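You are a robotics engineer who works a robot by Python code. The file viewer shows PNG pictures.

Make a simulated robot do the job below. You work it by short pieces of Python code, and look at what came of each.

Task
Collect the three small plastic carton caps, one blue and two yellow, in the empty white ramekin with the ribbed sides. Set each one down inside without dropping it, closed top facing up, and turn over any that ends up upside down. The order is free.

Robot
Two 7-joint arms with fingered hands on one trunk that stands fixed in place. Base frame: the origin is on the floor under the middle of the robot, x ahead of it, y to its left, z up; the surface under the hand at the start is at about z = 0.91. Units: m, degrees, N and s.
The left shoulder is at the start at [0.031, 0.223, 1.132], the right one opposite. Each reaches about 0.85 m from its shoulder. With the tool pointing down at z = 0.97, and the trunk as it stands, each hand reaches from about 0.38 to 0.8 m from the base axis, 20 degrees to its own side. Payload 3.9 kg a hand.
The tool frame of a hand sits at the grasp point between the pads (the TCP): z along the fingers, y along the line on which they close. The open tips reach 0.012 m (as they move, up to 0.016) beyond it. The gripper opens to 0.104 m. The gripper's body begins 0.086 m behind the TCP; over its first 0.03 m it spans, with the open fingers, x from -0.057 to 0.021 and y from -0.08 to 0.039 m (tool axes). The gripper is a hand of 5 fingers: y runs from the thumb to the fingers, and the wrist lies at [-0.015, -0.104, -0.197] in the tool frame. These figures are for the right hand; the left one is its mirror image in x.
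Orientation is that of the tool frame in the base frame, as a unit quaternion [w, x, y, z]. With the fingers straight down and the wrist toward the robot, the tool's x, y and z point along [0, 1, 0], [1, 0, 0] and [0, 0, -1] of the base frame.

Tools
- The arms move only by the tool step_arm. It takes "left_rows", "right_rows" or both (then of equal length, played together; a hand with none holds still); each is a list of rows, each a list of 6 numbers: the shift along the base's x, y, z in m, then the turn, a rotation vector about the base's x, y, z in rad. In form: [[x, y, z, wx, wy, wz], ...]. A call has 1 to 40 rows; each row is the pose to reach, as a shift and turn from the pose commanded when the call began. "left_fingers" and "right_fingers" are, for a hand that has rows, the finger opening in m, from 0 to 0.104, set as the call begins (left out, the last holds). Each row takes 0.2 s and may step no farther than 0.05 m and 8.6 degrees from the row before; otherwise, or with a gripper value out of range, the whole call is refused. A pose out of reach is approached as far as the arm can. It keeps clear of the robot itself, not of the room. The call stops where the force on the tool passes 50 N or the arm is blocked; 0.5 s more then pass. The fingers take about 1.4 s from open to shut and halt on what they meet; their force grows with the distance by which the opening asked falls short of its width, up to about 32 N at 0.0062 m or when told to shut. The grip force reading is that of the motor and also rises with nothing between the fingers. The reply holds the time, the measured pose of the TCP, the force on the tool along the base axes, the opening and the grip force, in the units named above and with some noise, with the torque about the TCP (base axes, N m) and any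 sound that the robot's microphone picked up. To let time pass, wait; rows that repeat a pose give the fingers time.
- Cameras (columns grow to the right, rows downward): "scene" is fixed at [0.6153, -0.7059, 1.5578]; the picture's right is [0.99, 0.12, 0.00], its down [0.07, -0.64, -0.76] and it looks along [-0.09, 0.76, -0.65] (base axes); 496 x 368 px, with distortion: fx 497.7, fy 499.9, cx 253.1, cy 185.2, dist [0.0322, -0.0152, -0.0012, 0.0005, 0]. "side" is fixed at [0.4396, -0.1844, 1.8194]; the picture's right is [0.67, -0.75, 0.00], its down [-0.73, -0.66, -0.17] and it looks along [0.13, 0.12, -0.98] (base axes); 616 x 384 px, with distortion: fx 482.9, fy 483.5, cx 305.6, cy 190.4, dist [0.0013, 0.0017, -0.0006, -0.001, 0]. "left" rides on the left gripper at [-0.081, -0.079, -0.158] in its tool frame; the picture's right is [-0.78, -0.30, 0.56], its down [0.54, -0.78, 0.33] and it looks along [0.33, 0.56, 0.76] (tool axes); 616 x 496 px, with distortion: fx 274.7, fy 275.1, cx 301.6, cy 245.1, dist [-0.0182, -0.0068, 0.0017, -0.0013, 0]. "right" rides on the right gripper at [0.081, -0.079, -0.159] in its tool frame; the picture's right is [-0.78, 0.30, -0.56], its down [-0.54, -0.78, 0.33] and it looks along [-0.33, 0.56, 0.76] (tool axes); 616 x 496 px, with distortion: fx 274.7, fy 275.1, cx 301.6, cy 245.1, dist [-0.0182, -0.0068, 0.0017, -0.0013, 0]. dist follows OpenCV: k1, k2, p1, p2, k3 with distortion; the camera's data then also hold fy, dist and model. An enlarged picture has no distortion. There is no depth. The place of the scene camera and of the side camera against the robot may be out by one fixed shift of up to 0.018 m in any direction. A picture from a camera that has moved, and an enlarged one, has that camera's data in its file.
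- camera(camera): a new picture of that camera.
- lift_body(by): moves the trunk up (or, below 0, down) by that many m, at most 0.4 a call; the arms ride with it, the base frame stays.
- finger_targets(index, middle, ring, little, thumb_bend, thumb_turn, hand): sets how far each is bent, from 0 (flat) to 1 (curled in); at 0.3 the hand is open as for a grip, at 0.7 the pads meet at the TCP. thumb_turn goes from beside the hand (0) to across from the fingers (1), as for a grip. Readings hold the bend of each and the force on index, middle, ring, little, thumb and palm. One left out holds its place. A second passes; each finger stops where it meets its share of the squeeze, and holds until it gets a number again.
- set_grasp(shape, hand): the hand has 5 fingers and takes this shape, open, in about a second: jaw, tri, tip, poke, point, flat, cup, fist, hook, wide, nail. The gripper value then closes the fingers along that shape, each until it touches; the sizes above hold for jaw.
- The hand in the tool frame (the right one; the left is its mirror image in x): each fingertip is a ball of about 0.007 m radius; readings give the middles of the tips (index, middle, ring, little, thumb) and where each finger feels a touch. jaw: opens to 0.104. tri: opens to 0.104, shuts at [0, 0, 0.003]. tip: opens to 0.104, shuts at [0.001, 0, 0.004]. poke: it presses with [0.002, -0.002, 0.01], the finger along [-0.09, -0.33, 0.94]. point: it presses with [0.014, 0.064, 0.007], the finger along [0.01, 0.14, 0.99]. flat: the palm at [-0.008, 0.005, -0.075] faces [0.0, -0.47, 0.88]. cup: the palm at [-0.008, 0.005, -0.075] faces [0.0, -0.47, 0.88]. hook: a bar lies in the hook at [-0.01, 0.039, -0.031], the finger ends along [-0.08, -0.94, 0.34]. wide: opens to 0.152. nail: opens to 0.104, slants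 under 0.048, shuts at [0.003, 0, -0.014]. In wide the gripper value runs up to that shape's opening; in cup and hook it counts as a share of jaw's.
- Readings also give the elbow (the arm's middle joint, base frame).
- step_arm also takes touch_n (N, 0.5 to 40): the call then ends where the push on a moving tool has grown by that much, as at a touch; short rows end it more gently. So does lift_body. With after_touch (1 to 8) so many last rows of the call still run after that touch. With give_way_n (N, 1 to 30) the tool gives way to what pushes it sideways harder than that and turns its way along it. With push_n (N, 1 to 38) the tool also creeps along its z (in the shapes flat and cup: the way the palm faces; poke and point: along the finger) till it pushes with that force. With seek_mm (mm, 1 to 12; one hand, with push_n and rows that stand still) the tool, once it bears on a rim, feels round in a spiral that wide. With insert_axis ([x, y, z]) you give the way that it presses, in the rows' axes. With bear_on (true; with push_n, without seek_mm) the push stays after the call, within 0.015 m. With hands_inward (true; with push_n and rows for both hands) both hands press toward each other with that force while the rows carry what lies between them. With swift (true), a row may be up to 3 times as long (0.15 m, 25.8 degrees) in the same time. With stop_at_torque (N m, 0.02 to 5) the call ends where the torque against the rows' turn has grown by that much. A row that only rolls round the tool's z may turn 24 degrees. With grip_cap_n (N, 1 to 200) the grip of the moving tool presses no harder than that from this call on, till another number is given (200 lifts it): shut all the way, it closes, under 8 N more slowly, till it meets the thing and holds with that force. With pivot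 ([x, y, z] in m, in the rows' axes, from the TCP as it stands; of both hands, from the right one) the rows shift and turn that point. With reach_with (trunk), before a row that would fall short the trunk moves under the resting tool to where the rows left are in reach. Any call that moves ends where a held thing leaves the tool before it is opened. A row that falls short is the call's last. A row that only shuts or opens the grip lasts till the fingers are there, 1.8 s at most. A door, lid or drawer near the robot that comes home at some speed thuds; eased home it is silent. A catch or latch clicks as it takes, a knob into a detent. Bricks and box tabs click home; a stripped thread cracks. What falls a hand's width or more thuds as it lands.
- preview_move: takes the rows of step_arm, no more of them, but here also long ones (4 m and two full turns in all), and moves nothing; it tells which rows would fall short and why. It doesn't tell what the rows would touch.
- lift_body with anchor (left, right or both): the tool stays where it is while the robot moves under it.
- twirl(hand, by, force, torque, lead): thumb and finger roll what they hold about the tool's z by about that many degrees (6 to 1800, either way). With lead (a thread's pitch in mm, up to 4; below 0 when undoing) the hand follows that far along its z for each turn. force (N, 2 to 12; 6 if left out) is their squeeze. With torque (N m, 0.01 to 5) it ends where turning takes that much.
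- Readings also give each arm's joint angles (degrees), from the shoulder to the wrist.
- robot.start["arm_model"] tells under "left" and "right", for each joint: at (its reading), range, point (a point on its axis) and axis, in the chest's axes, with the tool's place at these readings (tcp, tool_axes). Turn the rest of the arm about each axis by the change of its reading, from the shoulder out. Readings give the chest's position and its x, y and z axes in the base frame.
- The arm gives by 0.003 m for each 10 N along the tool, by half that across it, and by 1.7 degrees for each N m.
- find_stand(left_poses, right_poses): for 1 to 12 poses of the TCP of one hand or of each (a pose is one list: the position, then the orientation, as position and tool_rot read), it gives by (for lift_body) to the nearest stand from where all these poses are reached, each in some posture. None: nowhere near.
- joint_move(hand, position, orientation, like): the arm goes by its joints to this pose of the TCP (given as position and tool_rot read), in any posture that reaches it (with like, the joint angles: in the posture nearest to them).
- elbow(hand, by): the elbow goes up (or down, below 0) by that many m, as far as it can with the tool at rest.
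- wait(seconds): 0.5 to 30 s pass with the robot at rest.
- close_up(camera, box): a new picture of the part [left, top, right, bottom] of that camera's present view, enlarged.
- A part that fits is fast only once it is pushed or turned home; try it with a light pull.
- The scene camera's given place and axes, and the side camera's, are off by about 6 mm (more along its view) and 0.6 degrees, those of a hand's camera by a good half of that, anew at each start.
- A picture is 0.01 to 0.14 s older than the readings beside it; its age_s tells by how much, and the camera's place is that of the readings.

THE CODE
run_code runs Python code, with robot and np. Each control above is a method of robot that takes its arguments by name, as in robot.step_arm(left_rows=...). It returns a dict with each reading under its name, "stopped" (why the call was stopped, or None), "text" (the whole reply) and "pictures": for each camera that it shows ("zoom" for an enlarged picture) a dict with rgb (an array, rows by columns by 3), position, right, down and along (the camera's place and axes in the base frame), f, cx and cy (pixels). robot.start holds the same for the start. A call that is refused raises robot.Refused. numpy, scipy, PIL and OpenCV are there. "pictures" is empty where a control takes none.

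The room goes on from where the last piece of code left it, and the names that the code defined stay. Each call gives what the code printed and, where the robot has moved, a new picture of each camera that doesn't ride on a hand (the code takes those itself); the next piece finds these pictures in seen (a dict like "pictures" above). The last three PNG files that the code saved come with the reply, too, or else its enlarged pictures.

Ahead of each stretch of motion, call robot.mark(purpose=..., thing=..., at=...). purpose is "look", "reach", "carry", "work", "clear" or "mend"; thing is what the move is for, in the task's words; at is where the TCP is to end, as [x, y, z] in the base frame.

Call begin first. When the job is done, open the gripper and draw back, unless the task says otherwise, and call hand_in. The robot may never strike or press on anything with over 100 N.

Request:
begin()

```text
The code runs in /workdir/runs/start0.
clock: 0.0
left_position: [0.4337, 0.0435, 1.1944]
left_tool_rot: [0.0, 0.706, 0.708, 0.0]
left_ft_force: [-0.3, 0.5, 0.3]
left_ft_torque: [0.0, -0.01, 0.02]
left_finger_gap: 0.1037
left_grip_force: 0.0
left_shape: jaw
left_bend: [0.3, 0.3, 0.3, 0.3, 0.3, 0.97]
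left_finger forces: [0.1, 0.1, 0.0, 0.0, 0.0, 0.0]
left_fingertips: [[-0.0064, 0.0576, 0.0029], [0.0111, 0.0581, 0.0038], [0.0275, 0.0598, -0.0007], [0.0431, 0.0567, -0.0186], [-0.0001, -0.0588, 0.0022]]
left_joint angles: [115.7, 21.9, -65.5, 101.9, 79.0, -110.7, 75.0]
left_elbow: [0.3198, 0.3298, 1.2536]
right_position: [0.3878, -0.3296, 1.1473]
right_tool_rot: [0.0, 0.707, 0.707, 0.001]
right_ft_force: [0.3, -0.1, -0.1]
right_ft_torque: [-0.02, 0.0, 0.02]
right_finger_gap: 0.1034
right_grip_force: 0.0
right_shape: jaw
right_bend: [0.3, 0.3, 0.3, 0.3, 0.3, 0.97]
right_finger forces: [0.0, 0.0, 0.0, 0.0, 0.1, 0.1]
right_fingertips: [[0.0056, 0.0585, 0.0028], [-0.0112, 0.0588, 0.0036], [-0.0283, 0.0594, -0.001], [-0.0437, 0.0569, -0.0185], [0.0002, -0.0595, 0.0023]]
right_joint angles: [14.2, 125.0, 12.9, 119.9, 110.5, -60.2, 36.8]
right_elbow: [0.0166, -0.4879, 1.3264]
trunk travel left (down, up): [-0.25, 0.141]
chest position: [-0.0086, -0.0024, 1.135]
chest axes: [[0.9973, -0.0001, -0.0736], [0.0002, 1.0, 0.0013], [0.0736, -0.0013, 0.9973]]
at 0 s; pictures: scene, side
```

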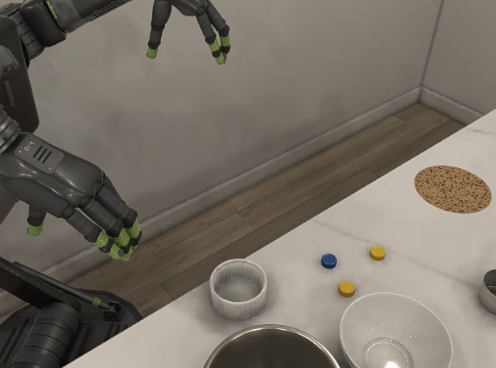

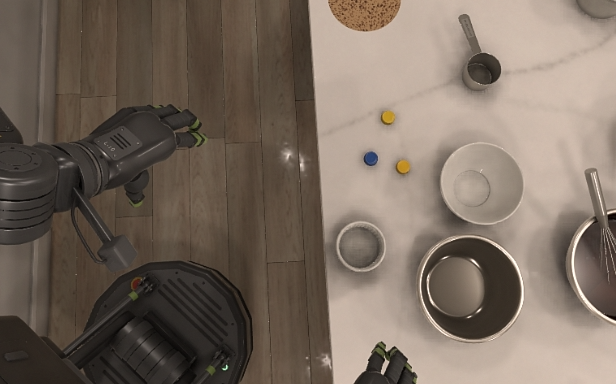

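```python
import numpy as np, cv2, json
from PIL import Image
print(robot.start.keys())
for k,p in robot.start['pictures'].items():
    print(k,{a:(b if a!='rgb' else b.shape) for a,b in p.items()})
a=robot.close_up(camera='side',box=[325,95,425,195])
b=robot.close_up(camera='scene',box=[305,230,395,310])
c=robot.close_up(camera='scene',box=[195,245,285,330])
for n,r in zip('abc',(a,b,c)):
    p=r['pictures']['zoom']; print({a:(b if a!='rgb' else b.shape) for a,b in p.items()})
    Image.fromarray(p['rgb']).save(n+'.png')
print(robot.start['arm_model'])
```

```text
dict_keys(['stopped', 'text', 'clock', 'left_position', 'left_tool_rot', 'left_ft_force', 'left_ft_torque', 'left_finger_gap', 'left_grip_force', 'left_shape', 'left_bend', 'left_finger forces', 'left_fingertips', 'left_joint angles', 'left_elbow', 'right_position', 'right_tool_rot', 'right_ft_force', 'right_ft_torque', 'right_finger_gap', 'right_grip_force', 'right_shape', 'right_bend', 'right_finger forces', 'right_fingertips', 'right_joint angles', 'right_elbow', 'trunk travel left (down, up)', 'chest position', 'chest axes', 'pictures', 'arm_model'])
scene {'position': array([ 0.6153, -0.7059,  1.5578]), 'right': array([0.9934, 0.1151, 0.    ]), 'down': array([ 0.0744, -0.6419, -0.7631]), 'along': array([-0.0878,  0.7581, -0.6462]), 'f': 497.7, 'cx': 253.1, 'cy': 185.2, 'fy': 499.9, 'dist': array([ 0.0322, -0.0152, -0.0012,  0.0005,  0.    ]), 'model': 'radial', 'age_s': 0.05, 'rgb': (368, 496, 3)}
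right {'position': array([ 0.3068, -0.2497,  1.3049]), 'right': array([ 0.2969, -0.7772,  0.5549]), 'down': array([-0.7779, -0.5337, -0.3315]), 'along': array([ 0.5537, -0.3332, -0.7631]), 'f': 274.7, 'cx': 301.6, 'cy': 245.1, 'fy': 275.1, 'dist': array([-0.0182, -0.0068,  0.0017, -0.0013,  0.    ]), 'model': 'radial', 'age_s': 0.03, 'rgb': (496, 616, 3)}
left {'position': array([ 0.3569, -0.0408,  1.3537]), 'right': array([-0.2955, -0.7769, -0.556 ]), 'down': array([-0.7768,  0.5342, -0.3334]), 'along': array([ 0.556 ,  0.3334, -0.7614]), 'f': 274.7, 'cx': 301.6, 'cy': 245.1, 'fy': 275.1, 'dist': array([-0.0182, -0.0068,  0.0017, -0.0013,  0.    ]), 'model': 'radial', 'age_s': 0.032, 'rgb': (496, 616, 3)}
side {'position': array([ 0.4396, -0.1844,  1.8194]), 'right': array([ 0.6665, -0.7455,  0.    ]), 'down': array([-0.7341, -0.6563, -0.1742]), 'along': array([ 0.1299,  0.1161, -0.9847]), 'f': 482.9, 'cx': 305.6, 'cy': 190.4, 'fy': 483.5, 'dist': array([ 0.0013,  0.0017, -0.0006, -0.001 ,  0.    ]), 'model': 'radial', 'age_s': 0.033, 'rgb': (384, 616, 3)}
{'position': array([ 0.4396, -0.1844,  1.8194]), 'right': array([ 0.6665, -0.7455,  0.    ]), 'down': array([-0.7341, -0.6563, -0.1742]), 'along': array([ 0.1299,  0.1161, -0.9847]), 'f': 1861.5, 'cx': 40.2, 'cy': 367.1, 'age_s': 0.033, 'rgb': (385, 616, 3)}
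{'position': array([ 0.6153, -0.7059,  1.5578]), 'right': array([0.9934, 0.1151, 0.    ]), 'down': array([ 0.0744, -0.6419, -0.7631]), 'along': array([-0.0878,  0.7581, -0.6462]), 'f': 2306.6, 'cx': -199.9, 'cy': -206.4, 'age_s': 0.05, 'rgb': (369, 496, 3)}
{'position': array([ 0.6153, -0.7059,  1.5578]), 'right': array([0.9934, 0.1151, 0.    ]), 'down': array([ 0.0744, -0.6419, -0.7631]), 'along': array([-0.0878,  0.7581, -0.6462]), 'f': 2173.6, 'cx': 305.0, 'cy': -260.0, 'age_s': 0.05, 'rgb': (369, 496, 3)}
{'left': {'at': [115.69, 21.95, -65.49, 101.94, 79.02, -110.7, 74.99], 'range': [[-66.0, 170.0], [-23.0, 147.0], [-147.0, 147.0], [2.0, 144.0], [-164.0, 164.0], [-115.0, 115.0], [-172.0, 172.0]], 'point': [[0.0394, 0.155, 0.0004], [0.0395, 0.2245, 0.0003], [0.1216, 0.2613, 0.0398], [0.3157, 0.3302, 0.1425], [0.3278, 0.2467, 0.1939], [0.3177, 0.0611, 0.2819], [0.3539, 0.061, 0.2405]], 'axis': [[-0.0001, -1.0, 0.0013], [-0.4339, 0.0012, 0.9009], [-0.8357, -0.3742, -0.402], [0.5345, -0.3858, -0.752], [0.0494, 0.9025, -0.4279], [-0.7265, -0.2615, -0.6355], [-0.6586, 0.0012, 0.7525]], 'slides': [False, False, False, False, False, False, False], 'tcp': [0.4363, 0.0458, 0.0928], 'tool_axes': [[-0.0012, 1.0, -0.0026], [0.9973, 0.0013, 0.0731], [0.0731, -0.0025, -0.9973]]}, 'right': {'at': [14.23, 125.02, 12.94, 119.87, 110.51, -60.24, 36.8], 'range': [[-66.0, 170.0], [-23.0, 147.0], [-147.0, 147.0], [2.0, 144.0], [-164.0, 164.0], [-115.0, 115.0], [-172.0, 172.0]], 'point': [[0.0394, -0.1521, 0.0008], [0.0394, -0.2216, 0.0009], [0.0255, -0.302, 0.0556], [0.0111, -0.4871, 0.1917], [0.0999, -0.4498, 0.2138], [0.2747, -0.343, 0.2312], [0.311, -0.343, 0.1898]], 'axis': [[-0.0001, -1.0, 0.0013], [-0.9692, -0.0002, -0.2463], [-0.1414, -0.8183, 0.5572], [-0.4136, 0.5602, 0.7177], [0.8503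, 0.5194, 0.0847], [0.4496, -0.8007, 0.3959], [0.6594, -0.0014, -0.7518]], 'slides': [False, False, False, False, False, False, False], 'tcp': [0.3935, -0.3283, 0.0422], 'tool_axes': [[0.0009, 1.0, -0.0011], [0.9972, -0.0008, 0.0742], [0.0742, -0.0011, -0.9972]]}}
at 0 s; pictures: a.png, b.png, c.png
```

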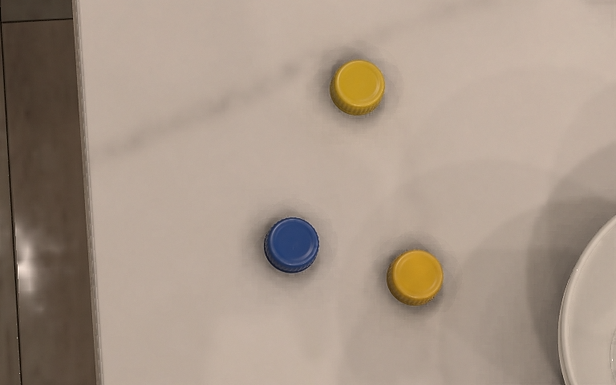

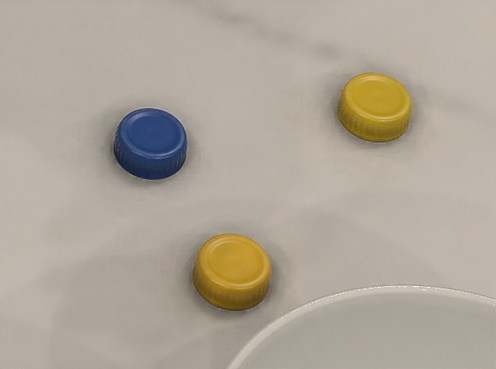

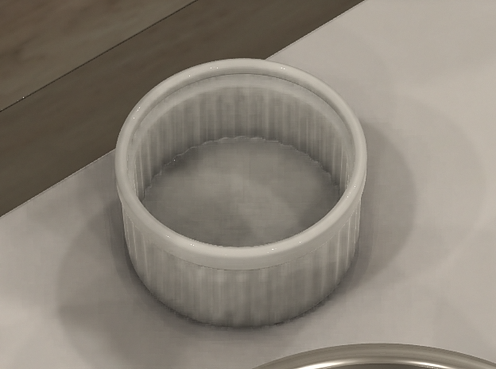

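```python
A=a['pictures']['zoom'];B=b['pictures']['zoom'];C=c['pictures']['zoom']
def ray(p,u,v):
    fy=p.get('fy',p['f'])
    x=(u-p['cx'])/p['f'];y=(v-p['cy'])/fy
    if 'dist' in p:
        K=np.array([[p['f'],0,p['cx']],[0,fy,p['cy']],[0,0,1]])
        x,y=cv2.undistortPoints(np.array([[[u,v]]],float),K,np.array(p['dist']))[0,0]
    d=np.array(p['along'])+x*np.array(p['right'])+y*np.array(p['down'])
    return np.array(p['position']),d/np.linalg.norm(d)
def onz(p,u,v,z):
    o,d=ray(p,u,v);return o+d*(z-o[2])/d[2]
def tri(*rs):
    M=np.zeros((3,3));bb=np.zeros(3)
    for o,d in rs:
        P=np.eye(3)-np.outer(d,d);M+=P;bb+=P@o
    x=np.linalg.solve(M,bb)
    return x,[np.linalg.norm(np.cross(x-o,d)) for o,d in rs]
def proj(p,X):
    X=np.atleast_2d(X)-np.array(p['position'])
    c=np.stack([X@p['right'],X@p['down'],X@p['along']],1)
    fy=p.get('fy',p['f'])
    K=np.array([[p['f'],0,p['cx']],[0,fy,p['cy']],[0,0,1]])
    return cv2.projectPoints(c.reshape(-1,1,3),np.zeros(3),np.zeros(3),K,np.array(p.get('dist',np.zeros(5)),float))[0].reshape(-1,2)
np.set_printoptions(precision=4,suppress=True)
for n,pa,pb in [('blue',(292,241),(150,133)),('y1',(358,83),(375,96)),('y2',(417,274),(233,259))]:
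    print(n,tri(ray(A,*pa),ray(B,*pb)))
d=robot.close_up(camera='side',box=[320,207,400,287]);D=d['pictures']['zoom']
Image.fromarray(D['rgb']).save('a.png')
print({a:(b if a!='rgb' else b.shape) for a,b in D.items()})
for n in ('right','left'):
    r=robot.camera(camera=n);Image.fromarray(r['pictures'][n]['rgb']).save(n+'.png')
```

```text
blue (array([ 0.6831, -0.1305,  0.9199]), [np.float64(0.0058611309266767015), np.float64(0.0058611309266766625)])
y1 (array([ 0.7667, -0.1021,  0.9199]), [np.float64(0.006484355468540237), np.float64(0.006484355468540001)])
y2 (array([ 0.711 , -0.1873,  0.9225]), [np.float64(0.00556423668726594), np.float64(0.005564236687265912)])
{'position': array([ 0.4396, -0.1844,  1.8194]), 'right': array([ 0.6665, -0.7455,  0.    ]), 'down': array([-0.7341, -0.6563, -0.1742]), 'along': array([ 0.1299,  0.1161, -0.9847]), 'f': 2324.0, 'cx': 45.7, 'cy': -79.7, 'age_s': 0.033, 'rgb': (385, 616, 3)}
at 0 s; pictures: a.png, right.png, left.png
```

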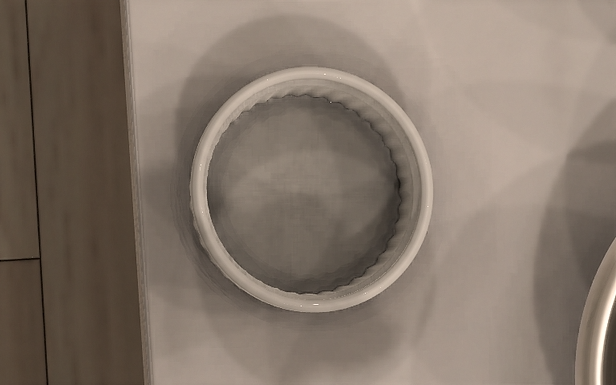

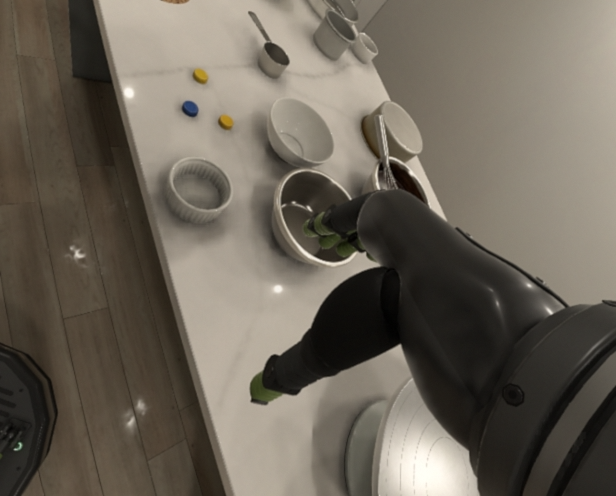

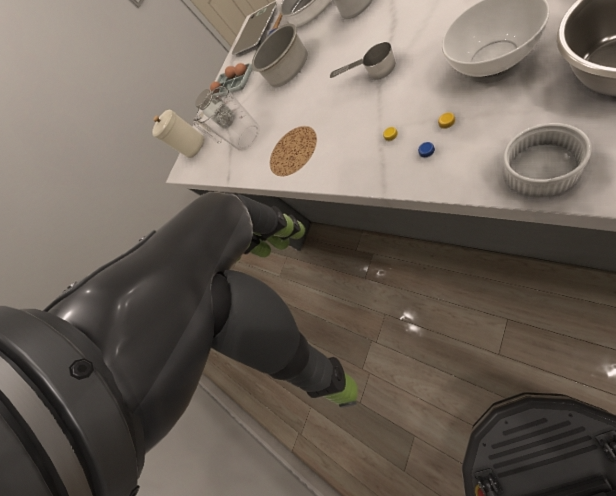

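```python
def cu(cam,box,fn=None):
    r=robot.close_up(camera=cam,box=box);p=r['pictures']['zoom']
    if fn: Image.fromarray(p['rgb']).save(fn)
    return p
R1=cu('right',[140,55,280,235],'a.png')
L1=cu('left',[370,90,600,210],'b.png')
L2=cu('left',[365,95,475,175],'c.png')
for p in (R1,L1,L2): print({a:(b if a!='rgb' else b.shape) for a,b in p.items()})
```

```text
{'position': array([ 0.3068, -0.2497,  1.3049]), 'right': array([ 0.2969, -0.7772,  0.5549]), 'down': array([-0.7779, -0.5337, -0.3315]), 'along': array([ 0.5537, -0.3332, -0.7631]), 'f': 745.5, 'cx': 560.9, 'cy': 527.8, 'age_s': 0.03, 'rgb': (500, 616, 3)}
{'position': array([ 0.3569, -0.0408,  1.3537]), 'right': array([-0.2955, -0.7769, -0.556 ]), 'down': array([-0.7768,  0.5342, -0.3334]), 'along': array([ 0.556 ,  0.3334, -0.7614]), 'f': 682.7, 'cx': -170.6, 'cy': 498.6, 'age_s': 0.032, 'rgb': (500, 616, 3)}
{'position': array([ 0.3569, -0.0408,  1.3537]), 'right': array([-0.2955, -0.7769, -0.556 ]), 'down': array([-0.7768,  0.5342, -0.3334]), 'along': array([ 0.556 ,  0.3334, -0.7614]), 'f': 1489.7, 'cx': -345.6, 'cy': 856.8, 'age_s': 0.032, 'rgb': (500, 616, 3)}
at 0 s; pictures: a.png, b.png, c.png
```

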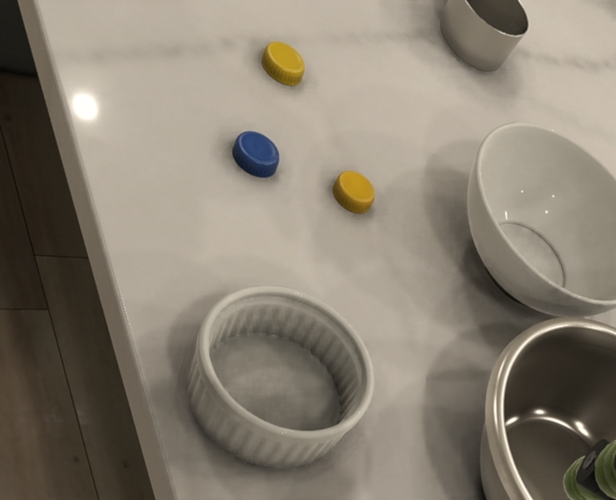

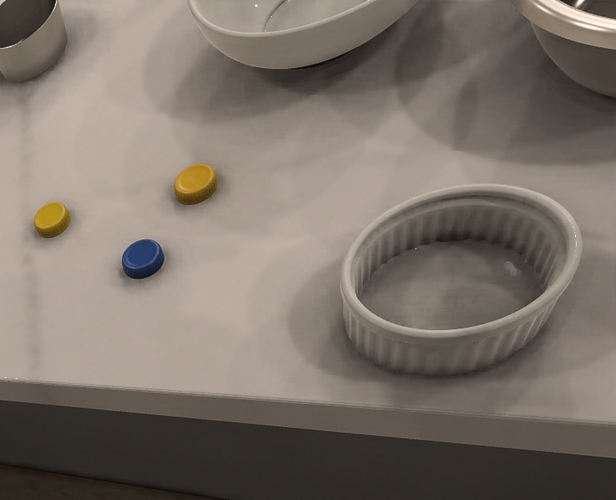

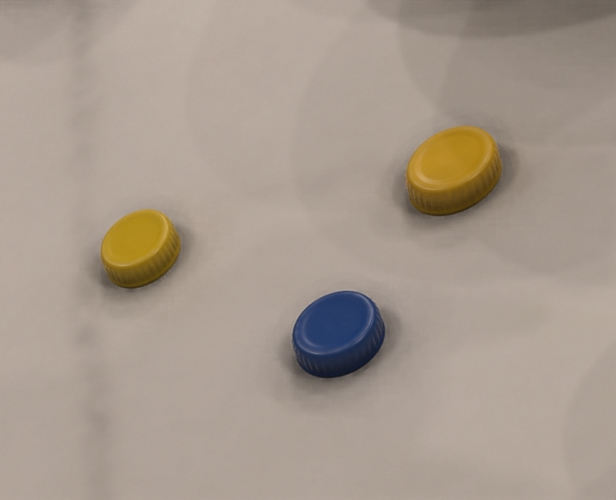

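```python
obs={'blue':[(A,292,241),(B,150,133),(R1,257,150),(L2,336,322)],
'y1':[(A,358,83),(B,375,96),(R1,285,58),(L2,136,238)],
'y2':[(A,417,274),(B,233,259),(R1,355,187),(L2,451,158)]}
for n,o in obs.items():
    rs=[ray(*x) for x in o]
    print(n,'all',tri(*rs)[0],np.array(tri(*rs)[1]),'hands',tri(*rs[2:])[0],np.array(tri(*rs[2:])[1]))
    for x in o: print('    ',onz(*x,0.922))
from scipy.optimize import least_squares
rim={'D':(D,[(312,67),(433,190),(312,312),(191,190)]),
'C':(C,[(115,158),(367,165),(240,58),(240,258)]),
'R':(R1,[(197,345),(265,286),(374,380),(310,438),(235,409),(340,315)]),
'L':(L1,[(340,280),(582,245),(485,184),(425,339),(395,207),(530,311)])}
for k,(p,pts) in rim.items():
  for z in (0.95,0.96):
    P=np.array([onz(p,u,v,z) for u,v in pts])[:,:2]
    f=least_squares(lambda x:np.linalg.norm(P-x[:2],axis=1)-x[2],[*P.mean(0),0.04])
    print(k,z,f.x,f.fun)
```

```text
blue all [ 0.6817 -0.1365  0.9325] [0.0074 0.0078 0.0019 0.0053] hands [ 0.675  -0.1378  0.9425] [0.0025 0.0025]
     [ 0.6884 -0.1293  0.922 ]
     [ 0.6772 -0.135   0.922 ]
     [ 0.6923 -0.1312  0.922 ]
     [ 0.694  -0.1438  0.922 ]
y1 all [ 0.7639 -0.1091  0.9329] [0.0082 0.0083 0.0017 0.0053] hands [ 0.7546 -0.1113  0.9433] [0.0021 0.0021]
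     [ 0.7728 -0.101   0.922 ]
     [ 0.7598 -0.1073  0.922 ]
     [ 0.7777 -0.1031  0.922 ]
     [ 0.7781 -0.1159  0.922 ]
y2 all [ 0.7093 -0.1912  0.9328] [0.0064 0.0071 0.0026 0.0047] hands [ 0.7008 -0.1908  0.9435] [0.0022 0.0022]
     [ 0.7168 -0.1862  0.922 ]
     [ 0.7056 -0.1893  0.922 ]
     [ 0.721  -0.1869  0.922 ]
     [ 0.7216 -0.1999  0.922 ]
D 0.95 [ 0.5448 -0.2234  0.0452] [ 0.0002 -0.0002  0.0002 -0.0002]
D 0.96 [ 0.5436 -0.2229  0.0447] [ 0.0002 -0.0002  0.0002 -0.0002]
C 0.95 [ 0.5364 -0.22    0.0446] [-0. -0.  0.  0.]
C 0.96 [ 0.5377 -0.228   0.0438] [-0. -0.  0.  0.]
R 0.95 [ 0.5549 -0.2227  0.0455] [ 0.0008 -0.0002  0.0002  0.0002 -0.0008 -0.0002]
R 0.96 [ 0.5479 -0.2235  0.0442] [ 0.0007 -0.0002  0.0002  0.0002 -0.0008 -0.0001]
L 0.95 [ 0.5528 -0.2373  0.0453] [ 0.0003  0.0009  0.      0.0004 -0.0005 -0.0011]
L 0.96 [ 0.5479 -0.2325  0.0442] [ 0.0003  0.0008  0.      0.0004 -0.0005 -0.0011]
at 0 s; pictures: none, as the robot has not moved
```

```python
from scipy.spatial.transform import Rotation as Rot
def Rq(q): return Rot.from_quat([q[1],q[2],q[3],q[0]]).as_matrix()
def tips(r,h): return np.array(r[h+'_position'])+np.array(r[h+'_fingertips'])@Rq(r[h+'_tool_rot']).T
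S0=robot.start
def draw(p,pts,fn=None,rad=None,col=(255,0,0),img=None):
    im=(p['rgb'] if img is None else img).copy()
    for X in pts:
        u,v=proj(p,X)[0]
        dist=(np.array(X)-p['position'])@p['along']
        rr=2 if rad is None else max(1,int(round(rad*p['f']/dist)))
        if abs(u)<5000 and abs(v)<5000: cv2.circle(im,(int(round(u)),int(round(v))),rr,col,1)
    if fn: Image.fromarray(im).save(fn)
    return im
T0=np.vstack([tips(S0,'left'),tips(S0,'right')])
SC1=cu('scene',[15,170,155,275]);SC2=cu('scene',[135,0,245,80]);SD1=cu('side',[110,90,230,220]);SD2=cu('side',[330,320,440,384])
ims=[draw(p,T0,rad=0.007) for p in (SC1,SC2,SD1,SD2)]
Image.fromarray(np.hstack(ims[:2])).save('a.png');Image.fromarray(np.hstack(ims[2:])).save('b.png')
for p in (SC1,SC2,SD1,SD2): print(proj(p,T0).round(0).tolist())
```

```text
[[757.0, -395.0], [764.0, -410.0], [772.0, -434.0], [769.0, -484.0], [514.0, -415.0], [458.0, 230.0], [444.0, 270.0], [428.0, 301.0], [396.0, 300.0], [103.0, 212.0]]
[[428.0, 261.0], [437.0, 242.0], [447.0, 211.0], [444.0, 147.0], [116.0, 235.0], [44.0, 1062.0], [27.0, 1113.0], [6.0, 1153.0], [-35.0, 1151.0], [-410.0, 1038.0]]
[[422.0, 134.0], [395.0, 109.0], [369.0, 81.0], [330.0, 50.0], [230.0, 314.0], [949.0, 748.0], [977.0, 773.0], [1010.0, 800.0], [1041.0, 836.0], [786.0, 963.0]]
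[[-679.0, -1011.0], [-729.0, -1058.0], [-778.0, -1112.0], [-852.0, -1169.0], [-1041.0, -673.0], [315.0, 146.0], [369.0, 193.0], [429.0, 244.0], [489.0, 312.0], [8.0, 552.0]]
at 0 s; pictures: a.png, b.png
```

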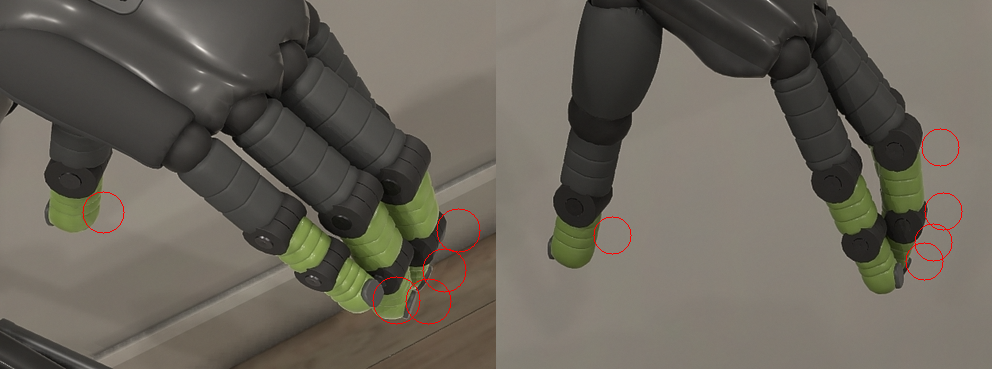

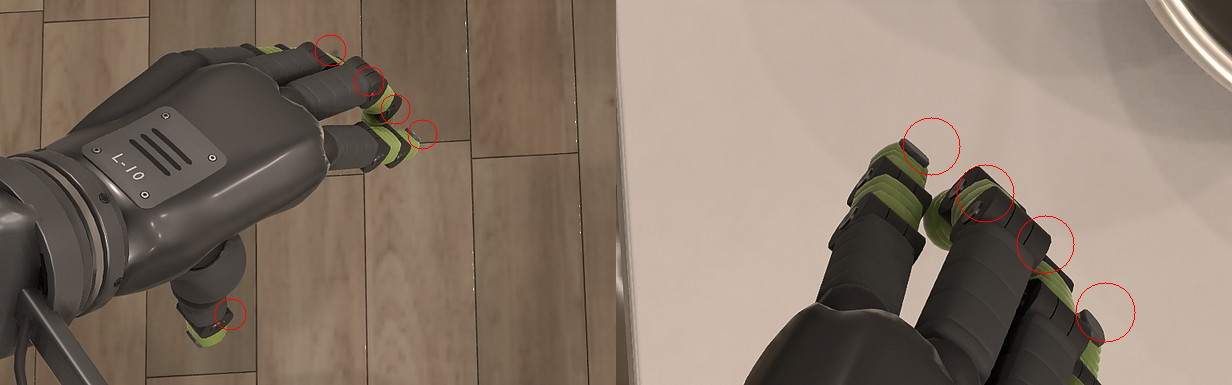

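```python
RH1=cu('right',[290,195,380,270]);RH2=cu('right',[230,345,320,420]);LH1=cu('left',[240,195,330,270]);LH2=cu('left',[300,345,390,420])
ims=[draw(p,T0,rad=0.007) for p in (RH1,RH2,LH1,LH2)]
Image.fromarray(np.hstack(ims[:2])).save('a.png');Image.fromarray(np.hstack(ims[2:])).save('b.png')
for p in (RH1,RH2): print(proj(p,T0[5:]).round(0).tolist())
for p in (LH1,LH2): print(proj(p,T0[:5]).round(0).tolist())
SD3=cu('side',[330,100,560,360],'c.png')
```

```text
[[167.0, 206.0], [266.0, 281.0], [390.0, 338.0], [574.0, 374.0], [-149.0, 1234.0]]
[[566.0, -785.0], [663.0, -711.0], [786.0, -655.0], [968.0, -619.0], [253.0, 231.0]]
[[336.0, 264.0], [233.0, 340.0], [112.0, 387.0], [-75.0, 428.0], [637.0, 1300.0]]
[[-62.0, -724.0], [-163.0, -649.0], [-281.0, -603.0], [-465.0, -562.0], [234.0, 293.0]]
at 0 s; pictures: a.png, b.png, c.png
```

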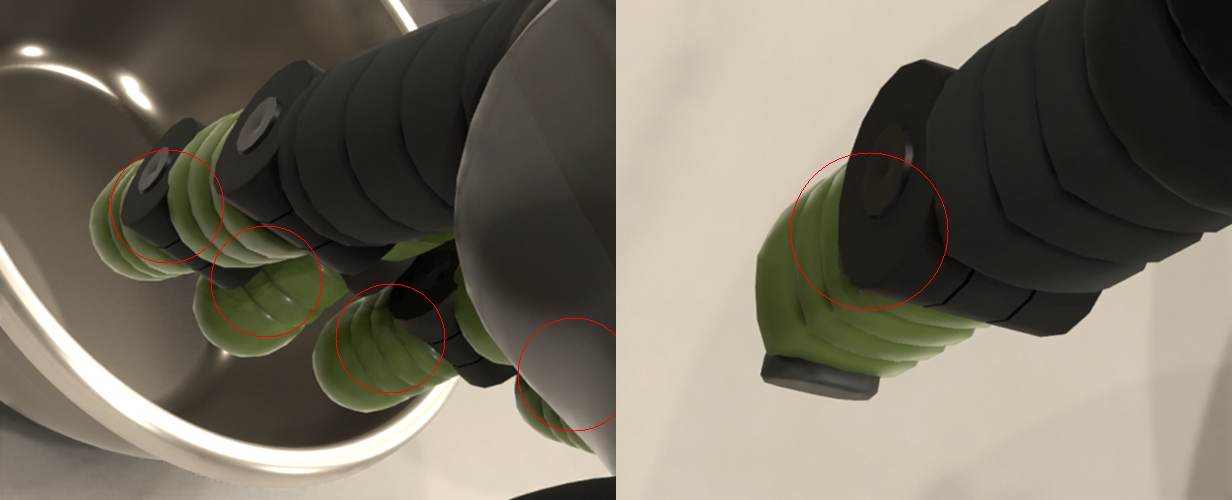

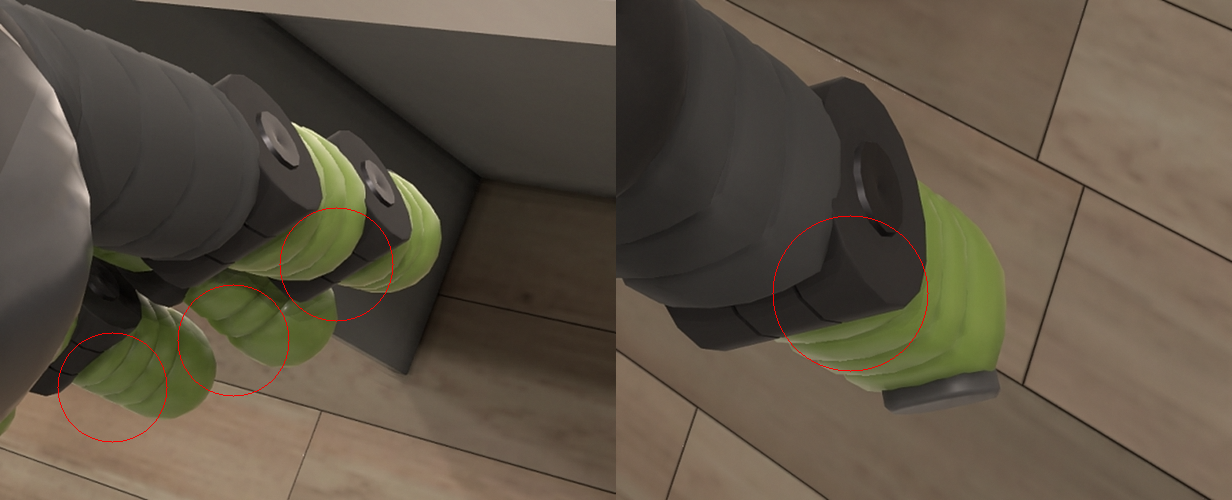

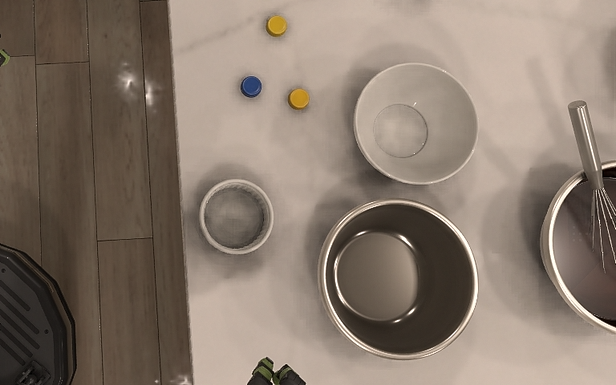

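```python
def adj(p,dp,dr):
    q=dict(p);Rm=Rot.from_rotvec(dr).as_matrix()
    q['position']=np.array(p['position'])+dp
    for k in ('right','down','along'): q[k]=Rm@np.array(p[k])
    return q
camof={id(A):'side',id(D):'side',id(SD1):'side',id(SD2):'side',id(SD3):'side',id(B):'scene',id(C):'scene',id(SC1):'scene',id(SC2):'scene',id(R1):'right',id(RH1):'right',id(RH2):'right',id(L1):'left',id(L2):'left',id(LH1):'left',id(LH2):'left'}
cams=['side','scene','right','left']
known=[(SC1,73,208,T0[9]),(SC1,355,290,T0[8]),(SC1,392,297,T0[7]),(SC2,77,247,T0[4]),(SC2,385,274,T0[0]),(SD1,207,330,T0[4]),(SD1,402,150,T0[0]),(SD2,284,170,T0[5]),(SD2,462,340,T0[8]),
(RH1,146,224,T0[5]),(RH1,247,301,T0[6]),(RH1,368,357,T0[7]),(LH1,386,237,T0[0]),(LH1,281,311,T0[1]),(LH1,162,363,T0[2])]
def getcam(x,p):
    i=cams.index(camof[id(p)]);dp=x[6*i:6*i+3]+(x[24:27] if i<2 else 0)
    return adj(p,dp,x[6*i+3:6*i+6])
def res(x):
    r=[]
    for i in range(4):
        r+=list(x[6*i:6*i+3]/(0.0045 if i<2 else 0.0025))+list(x[6*i+3:6*i+6]/np.radians(0.4 if i<2 else 0.25))
    r+=list(x[24:27]/0.008)
    zc=x[27]
    for j,(n,o) in enumerate(obs.items()):
        X=np.array([x[28+2*j],x[29+2*j],zc])
        for p,u,v in o:
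            oo,d=ray(getcam(x,p),u,v);r+=list(np.cross(X-oo,d)/0.0005)
    for k,(p,pts) in rim.items():
        q=getcam(x,p)
        for u,v in pts:
            P=onz(q,u,v,x[36]);r.append((np.linalg.norm(P[:2]-x[34:36])-x[37])/0.0007)
    for p,u,v,X in known:
        oo,d=ray(getcam(x,p),u,v);r+=list(np.cross(X-oo,d)/0.004)
    return np.array(r)
x0=np.r_[np.zeros(27),0.925,0.68,-0.135,0.76,-0.11,0.71,-0.19,0.54,-0.225,0.96,0.044]
f=least_squares(res,x0);x=f.x;X0=x.copy()
sd=np.sqrt(np.diag(np.linalg.inv(f.jac.T@f.jac)))
print(f.cost);print(x[:24].reshape(4,6),x[24:27]);print(x[27:]);print(sd[27:])
q=getcam(x,SD3)
for n,pts,z in [('white bowl',[(354,123),(479,123),(416,62),(416,185)],0.99),('steel',[(318,280),(479,280),(398,198),(398,360)],1.01)]:
    P=np.array([onz(q,u,v,z) for u,v in pts])[:,:2]
    ff=least_squares(lambda x:np.linalg.norm(P-x[:2],axis=1)-x[2],[*P.mean(0),0.04]);print(n,ff.x)
print(onz(q,168,0,0.915),onz(q,191,384,0.915))
```

```text
17.543075684054376
[[ 0.0028  0.0022 -0.0055 -0.0005  0.0038 -0.0043]
 [ 0.0001 -0.0036  0.0051  0.0066 -0.0058 -0.0055]
 [ 0.0014 -0.0012  0.0006 -0.0015 -0.0022 -0.0016]
 [ 0.0015  0.0046  0.0003  0.0037 -0.0005  0.0077]] [ 0.0091 -0.0044 -0.0011]
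[ 0.9249  0.6939 -0.134   0.7777 -0.1061  0.722  -0.1897  0.5517 -0.2254
  0.9588  0.0444]
[0.003  0.0023 0.0015 0.0028 0.0016 0.0025 0.0014 0.0015 0.0013 0.0026
 0.0003]
white bowl [ 0.7702 -0.3112  0.0732]
steel [ 0.6123 -0.4002  0.088 ]
[0.7123 0.0235 0.915 ] [ 0.3675 -0.3169  0.915 ]
at 0 s; pictures: none, as the robot has not moved
```

```python
CAP={'blue':np.array([0.6939,-0.134]),'y1':np.array([0.7777,-0.1061]),'y2':np.array([0.722,-0.1897])}
RAM=np.array([0.5517,-0.2254])
robot.mark(purpose='reach',thing='blue carton cap',at=[0.694,-0.134,0.925])
r=robot.set_grasp(shape='tip',hand='right')
print(r['text'])
T=tips(r,'right')
p1=cu('scene',[0,110,190,290]);p2=cu('left',[430,200,616,400]);p3=robot.camera(camera='right')['pictures']['right']
Image.fromarray(p1['rgb']).save('a.png');Image.fromarray(p3['rgb']).save('b.png')
```

```text
clock: 0.9
left_position: [0.434, 0.0434, 1.1947]
left_tool_rot: [-0.001, 0.706, 0.708, 0.0]
left_ft_force: [0.5, 0.1, 0.0]
left_ft_torque: [0.01, -0.02, -0.01]
left_finger_gap: 0.1037
left_grip_force: 0.1
left_shape: jaw
left_bend: [0.3, 0.3, 0.3, 0.3, 0.3, 0.97]
left_finger forces: [0.0, 0.1, 0.0, 0.0, 0.0, 0.0]
left_fingertips: [[-0.0064, 0.0576, 0.0029], [0.0111, 0.0581, 0.0038], [0.0275, 0.0598, -0.0007], [0.0431, 0.0567, -0.0186], [-0.0001, -0.0588, 0.0022]]
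left_joint angles: [115.7, 21.9, -65.5, 101.8, 79.0, -110.7, 74.9]
left_elbow: [0.3179, 0.3259, 1.2531]
right_position: [0.3881, -0.3297, 1.1472]
right_tool_rot: [0.0, 0.707, 0.707, 0.001]
right_ft_force: [-0.2, 0.3, -0.8]
right_ft_torque: [0.01, 0.02, 0.02]
right_finger_gap: 0.103
right_grip_force: 0.1
right_shape: tip
right_bend: [0.31, 0.9, 0.92, 0.92, 0.3, 0.97]
right_finger forces: [0.0, 0.0, 0.0, 0.0, 0.1, 0.0]
right_fingertips: [[-0.0003, 0.058, 0.003], [-0.0093, -0.0028, -0.0433], [-0.0255, -0.0082, -0.0503], [-0.0362, -0.0108, -0.0552], [0.0002, -0.0595, 0.0023]]
right_joint angles: [14.1, 125.0, 13.0, 119.8, 110.5, -60.2, 36.8]
right_elbow: [0.0156, -0.4881, 1.325]
trunk travel left (down, up): [-0.25, 0.141]
chest position: [-0.0088, -0.0025, 1.135]
chest axes: [[0.9973, 0.0001, -0.0735], [0.0, 1.0, 0.0013], [0.0735, -0.0013, 0.9973]]
at 1 s; pictures: scene, side, a.png, b.png
```

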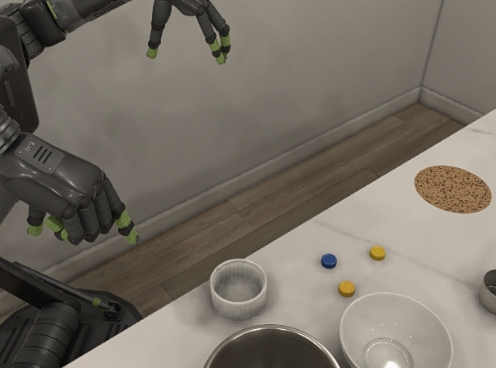

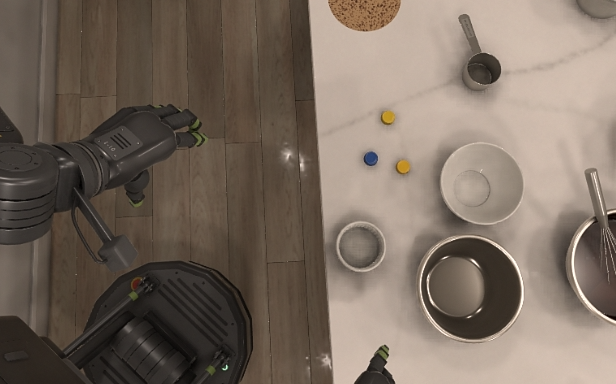

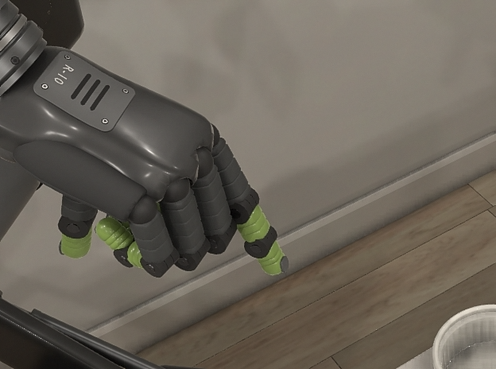

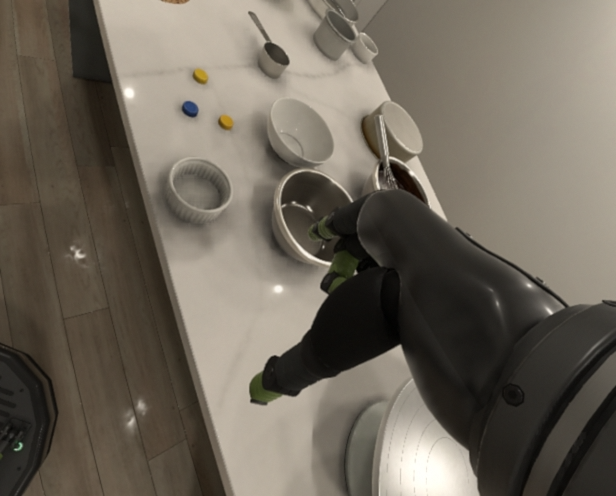

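```python
def cal(p,cam,x=None):
    x=X0 if x is None else x
    i=cams.index(cam);dp=x[6*i:6*i+3]+(x[24:27] if i<2 else 0)
    return adj(p,dp,x[6*i+3:6*i+6])
def ortho(p,r,h,xt,yr=(-0.08,0.08),zr=(-0.1,0.02),s=5000):
    P=np.array(r[h+'_position']);Rm=Rq(r[h+'_tool_rot'])
    ys=np.arange(yr[0],yr[1],1/s);zs=np.arange(zr[0],zr[1],1/s)
    Y,Z=np.meshgrid(ys,zs);pts=np.stack([np.full(Y.size,xt),Y.ravel(),Z.ravel()],1)@Rm.T+P
    uv=proj(p,pts).reshape(*Y.shape,2).astype(np.float32)
    im=cv2.remap(p['rgb'],uv[...,0],uv[...,1],cv2.INTER_CUBIC)
    im=(255*(im/255.)**0.7).astype(np.uint8)
    for y in np.arange(np.ceil(yr[0]*100),yr[1]*100):
        u=int((y/100-yr[0])*s);cv2.line(im,(u,0),(u,im.shape[0]),(255,255,0) if y==0 else (120,170,255),1);cv2.putText(im,str(int(y)),(u+2,12),0,0.4,(255,0,0))
    for z in np.arange(np.ceil(zr[0]*100),zr[1]*100):
        v=int((z/100-zr[0])*s);cv2.line(im,(0,v),(im.shape[1],v),(255,255,0) if z==0 else (120,170,255),1);cv2.putText(im,str(int(z)),(2,v-2),0,0.4,(255,0,0))
    for t in r[h+'_fingertips']:
        cv2.circle(im,(int((t[1]-yr[0])*s),int((t[2]-zr[0])*s)),int(0.007*s),(255,0,0),1)
    return im
r1=r
pz=cu('scene',[15,150,150,255],'a.png')
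Image.fromarray(ortho(cal(SC2,'scene'),S0,'left',-0.003)).save('b.png')
Image.fromarray(ortho(cal(pz,'scene'),r1,'right',-0.02)).save('c.png')
```

```text
at 1 s; pictures: a.png, b.png, c.png
```

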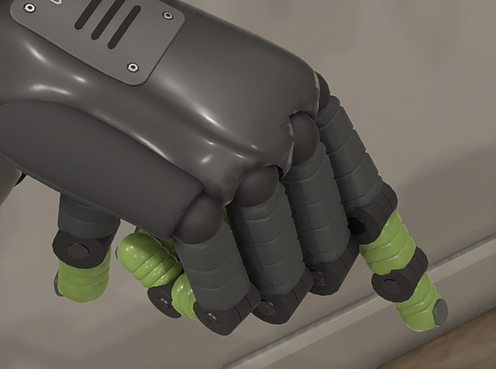

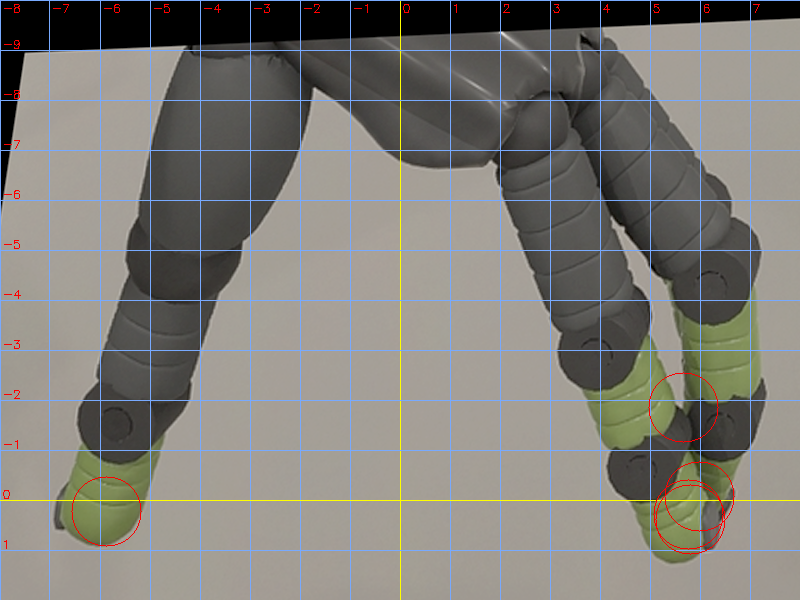

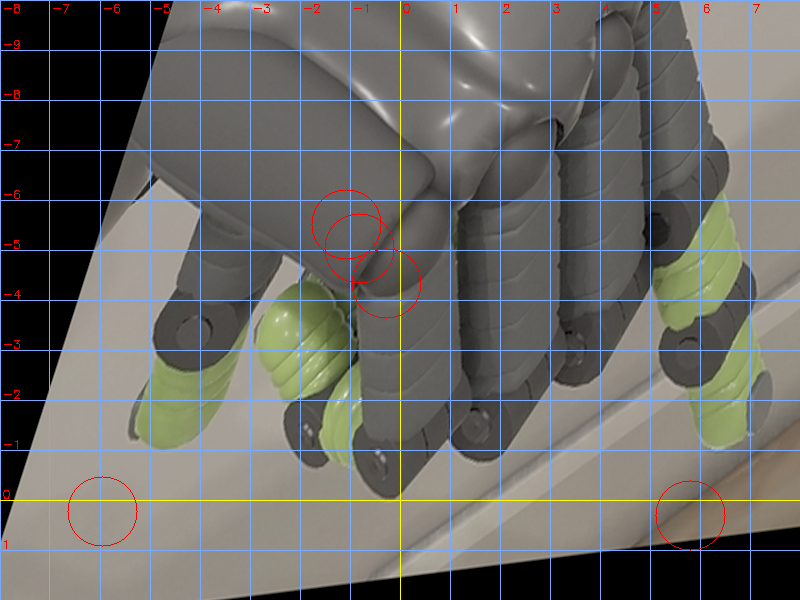

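```python
R0=np.array([[0,1,0],[1,0,0],[0,0,-1]],float)
def ori(yaw,roll,pitch=0):
    return Rot.from_euler('z',yaw,degrees=True).as_matrix()@R0@Rot.from_euler('x',pitch,degrees=True).as_matrix()@Rot.from_euler('y',-roll,degrees=True).as_matrix()
def quat(Rm):
    q=Rot.from_matrix(Rm).as_quat();return [float(q[3]),float(q[0]),float(q[1]),float(q[2])]
for n in CAP:
    out=[]
    for yaw in (-40,-20,0,20,40,60,80):
        s=robot.find_stand(right_poses=[[*map(float,CAP[n]),0.925,*quat(ori(yaw,25))]])
        out.append((yaw,s.get('by')))
    print(n,out)
print(s['text'])
out=[]
for yaw in range(-120,181,20):
    s=robot.find_stand(right_poses=[[*map(float,RAM),0.93,*quat(ori(yaw,25))]]);out.append((yaw,s.get('by')))
print(out)
```

```text
blue [(-40, None), (-20, -0.2), (0, -0.2), (20, -0.2), (40, -0.2), (60, -0.2), (80, -0.2)]
y1 [(-40, None), (-20, None), (0, None), (20, -0.2), (40, -0.2), (60, -0.2), (80, None)]
y2 [(-40, None), (-20, -0.2), (0, -0.2), (20, -0.2), (40, -0.2), (60, -0.2), (80, -0.2)]
by: -0.2
[(-120, None), (-100, -0.1), (-80, -0.2), (-60, -0.2), (-40, 0.0), (-20, 0.0), (0, 0.0), (20, 0.0), (40, 0.0), (60, 0.0), (80, 0.0), (100, 0.0), (120, -0.1), (140, -0.2), (160, -0.2), (180, -0.1)]
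at 1 s; pictures: scene, side
```

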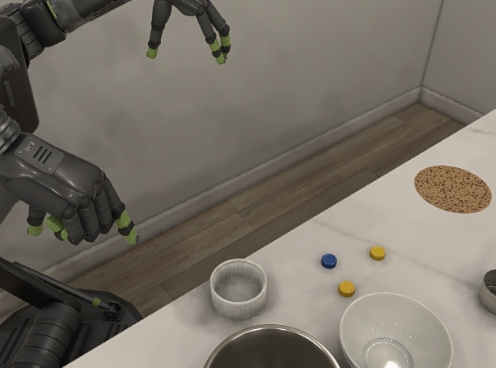

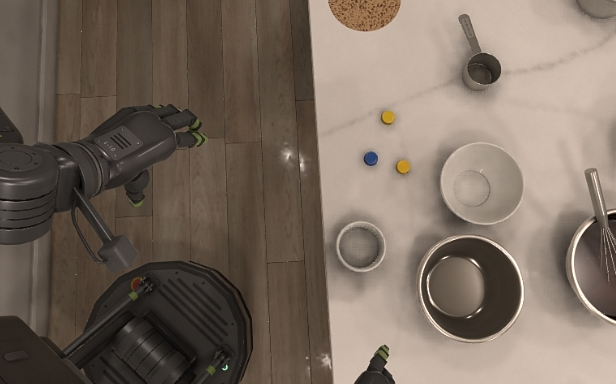

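```python
AM=robot.start['arm_model']['right']
def fk(qd,chest_p,chest_R,AM=AM):
    Rm=np.eye(3);t=np.zeros(3);pts=[]
    for i in range(7):
        ax=np.array(AM['axis'][i]);ax=ax/np.linalg.norm(ax);pt=np.array(AM['point'][i])
        pts.append(Rm@pt+t)
        Ri=Rot.from_rotvec(ax*np.radians(qd[i]-AM['at'][i])).as_matrix()
        t=Rm@(pt-Ri@pt)+t;Rm=Rm@Ri
    p=Rm@np.array(AM['tcp'])+t;Rt=Rm@np.array(AM['tool_axes']).T
    return chest_R@p+chest_p,chest_R@Rt,np.array(pts)@chest_R.T+chest_p
def chest(r): return np.array(r['chest position']),np.array(r['chest axes']).T
print(fk(r1['right_joint angles'],*chest(r1)))
def rows_to(p0,Ra,p1,Rb,n):
    rv=Rot.from_matrix(Rb@Ra.T).as_rotvec()
    return [[*map(float,(np.array(p1)-p0)*(i/n)),*map(float,rv*i/n)] for i in range(1,n+1)]
P=np.array(r1['right_position']);Rc=Rq(r1['right_tool_rot'])
for n in CAP:
  for yaw,roll in [(0,0),(20,25),(45,25)]:
    s=robot.preview_move(right_rows=rows_to(P,Rc,[*CAP[n],0.925],ori(yaw,roll),12))
    print(n,yaw,roll,s['text'])
```

```text
(array([ 0.3872, -0.3308,  1.1476]), array([[ 0.0008,  1.    ,  0.0006],
       [ 1.    , -0.0008,  0.0011],
       [ 0.001 ,  0.0006, -1.    ]]), array([[ 0.0306, -0.1546,  1.1327],
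       [ 0.0306, -0.2241,  1.1327],
       [ 0.0208, -0.3046,  1.1882],
       [ 0.0168, -0.4899,  1.3247],
       [ 0.107 , -0.4527,  1.3402],
       [ 0.2826, -0.3459,  1.3448],
       [ 0.3158, -0.3458,  1.3008]]))
blue 0 0 right hand would fall short: row 10, 11, 12 (row 10: joint 1, 2 at its end (1 is at the shoulder); short by 0.017 m and 0.0 degrees; another posture of the arm reaches the last pose; with reach_with the robot looks for a place from which the rows are in reach)
right fingertips at the last pose, as now bent (base frame): [[0.751, -0.134, 0.922], [0.69, -0.143, 0.968], [0.685, -0.159, 0.975], [0.683, -0.17, 0.981], [0.634, -0.134, 0.923]]
blue 20 25 right hand would fall short: row 10, 11, 12 (row 10: joint 1, 2 at its end (1 is at the shoulder); short by 0.036 m and 3.0 degrees; another posture of the arm reaches the last pose; with reach_with the robot looks for a place from which the rows are in reach)
right fingertips at the last pose, as now bent (base frame): [[0.748, -0.116, 0.922], [0.687, -0.126, 0.968], [0.686, -0.138, 0.981], [0.687, -0.146, 0.991], [0.638, -0.155, 0.923]]
blue 45 25 right hand would fall short: row 11, 12 (row 11: joint 1, 2 at its end (1 is at the shoulder); short by 0.036 m and 4.0 degrees; another posture of the arm reaches the last pose; with reach_with the robot looks for a place from which the rows are in reach)
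right fingertips at the last pose, as now bent (base frame): [[0.735, -0.094, 0.922], [0.684, -0.129, 0.968], [0.688, -0.141, 0.981], [0.692, -0.148, 0.991], [0.652, -0.177, 0.923]]
y1 0 0 right hand would fall short: row 8, 9, 10, 11, 12 (row 8: joint 1, 2 at its end (1 is at the shoulder); short by 0.006 m and 0.0 degrees; the last pose is in reach with the trunk moved by -0.1 m; with reach_with the robot looks for a place from which the rows are in reach)
right fingertips at the last pose, as now bent (base frame): [[0.835, -0.106, 0.922], [0.774, -0.115, 0.968], [0.769, -0.131, 0.975], [0.767, -0.142, 0.981], [0.718, -0.106, 0.923]]
y1 20 25 right hand would fall short: row 8, 9, 10, 11, 12 (row 8: joint 1, 2 at its end (1 is at the shoulder); short by 0.02 m and 1.0 degrees; the last pose is in reach with the trunk moved by -0.05 m; with reach_with the robot looks for a place from which the rows are in reach)
right fingertips at the last pose, as now bent (base frame): [[0.832, -0.088, 0.922], [0.771, -0.098, 0.968], [0.77, -0.111, 0.981], [0.771, -0.118, 0.991], [0.722, -0.127, 0.923]]
y1 45 25 right hand would fall short: row 9, 10, 11, 12 (row 9: joint 1, 2 at its end (1 is at the shoulder); short by 0.034 m and 3.0 degrees; another posture of the arm reaches the last pose; with reach_with the robot looks for a place from which the rows are in reach)
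right fingertips at the last pose, as now bent (base frame): [[0.819, -0.066, 0.922], [0.768, -0.101, 0.968], [0.772, -0.113, 0.981], [0.776, -0.12, 0.991], [0.736, -0.149, 0.923]]
y2 0 0 right hand would fall short: row 10, 11, 12 (row 10: joint 1, 2 at its end (1 is at the shoulder); short by 0.008 m and 0.0 degrees; another posture of the arm reaches the last pose; with reach_with the robot looks for a place from which the rows are in reach)
right fingertips at the last pose, as now bent (base frame): [[0.779, -0.19, 0.922], [0.718, -0.199, 0.968], [0.713, -0.215, 0.975], [0.711, -0.226, 0.981], [0.662, -0.19, 0.923]]
y2 20 25 right hand would fall short: row 10, 11, 12 (row 10: joint 1, 2 at its end (1 is at the shoulder); short by 0.021 m and 2.0 degrees; another posture of the arm reaches the last pose; with reach_with the robot looks for a place from which the rows are in reach)
right fingertips at the last pose, as now bent (base frame): [[0.776, -0.171, 0.922], [0.715, -0.182, 0.968], [0.714, -0.194, 0.981], [0.715, -0.202, 0.991], [0.666, -0.211, 0.923]]
y2 45 25 right hand would fall short: row 11, 12 (row 11: joint 1, 2 at its end (1 is at the shoulder); short by 0.025 m and 3.0 degrees; another posture of the arm reaches the last pose; with reach_with the robot looks for a place from which the rows are in reach)
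right fingertips at the last pose, as now bent (base frame): [[0.763, -0.15, 0.922], [0.712, -0.185, 0.968], [0.717, -0.197, 0.981], [0.72, -0.203, 0.991], [0.68, -0.232, 0.923]]
at 1 s; pictures: scene, side
```

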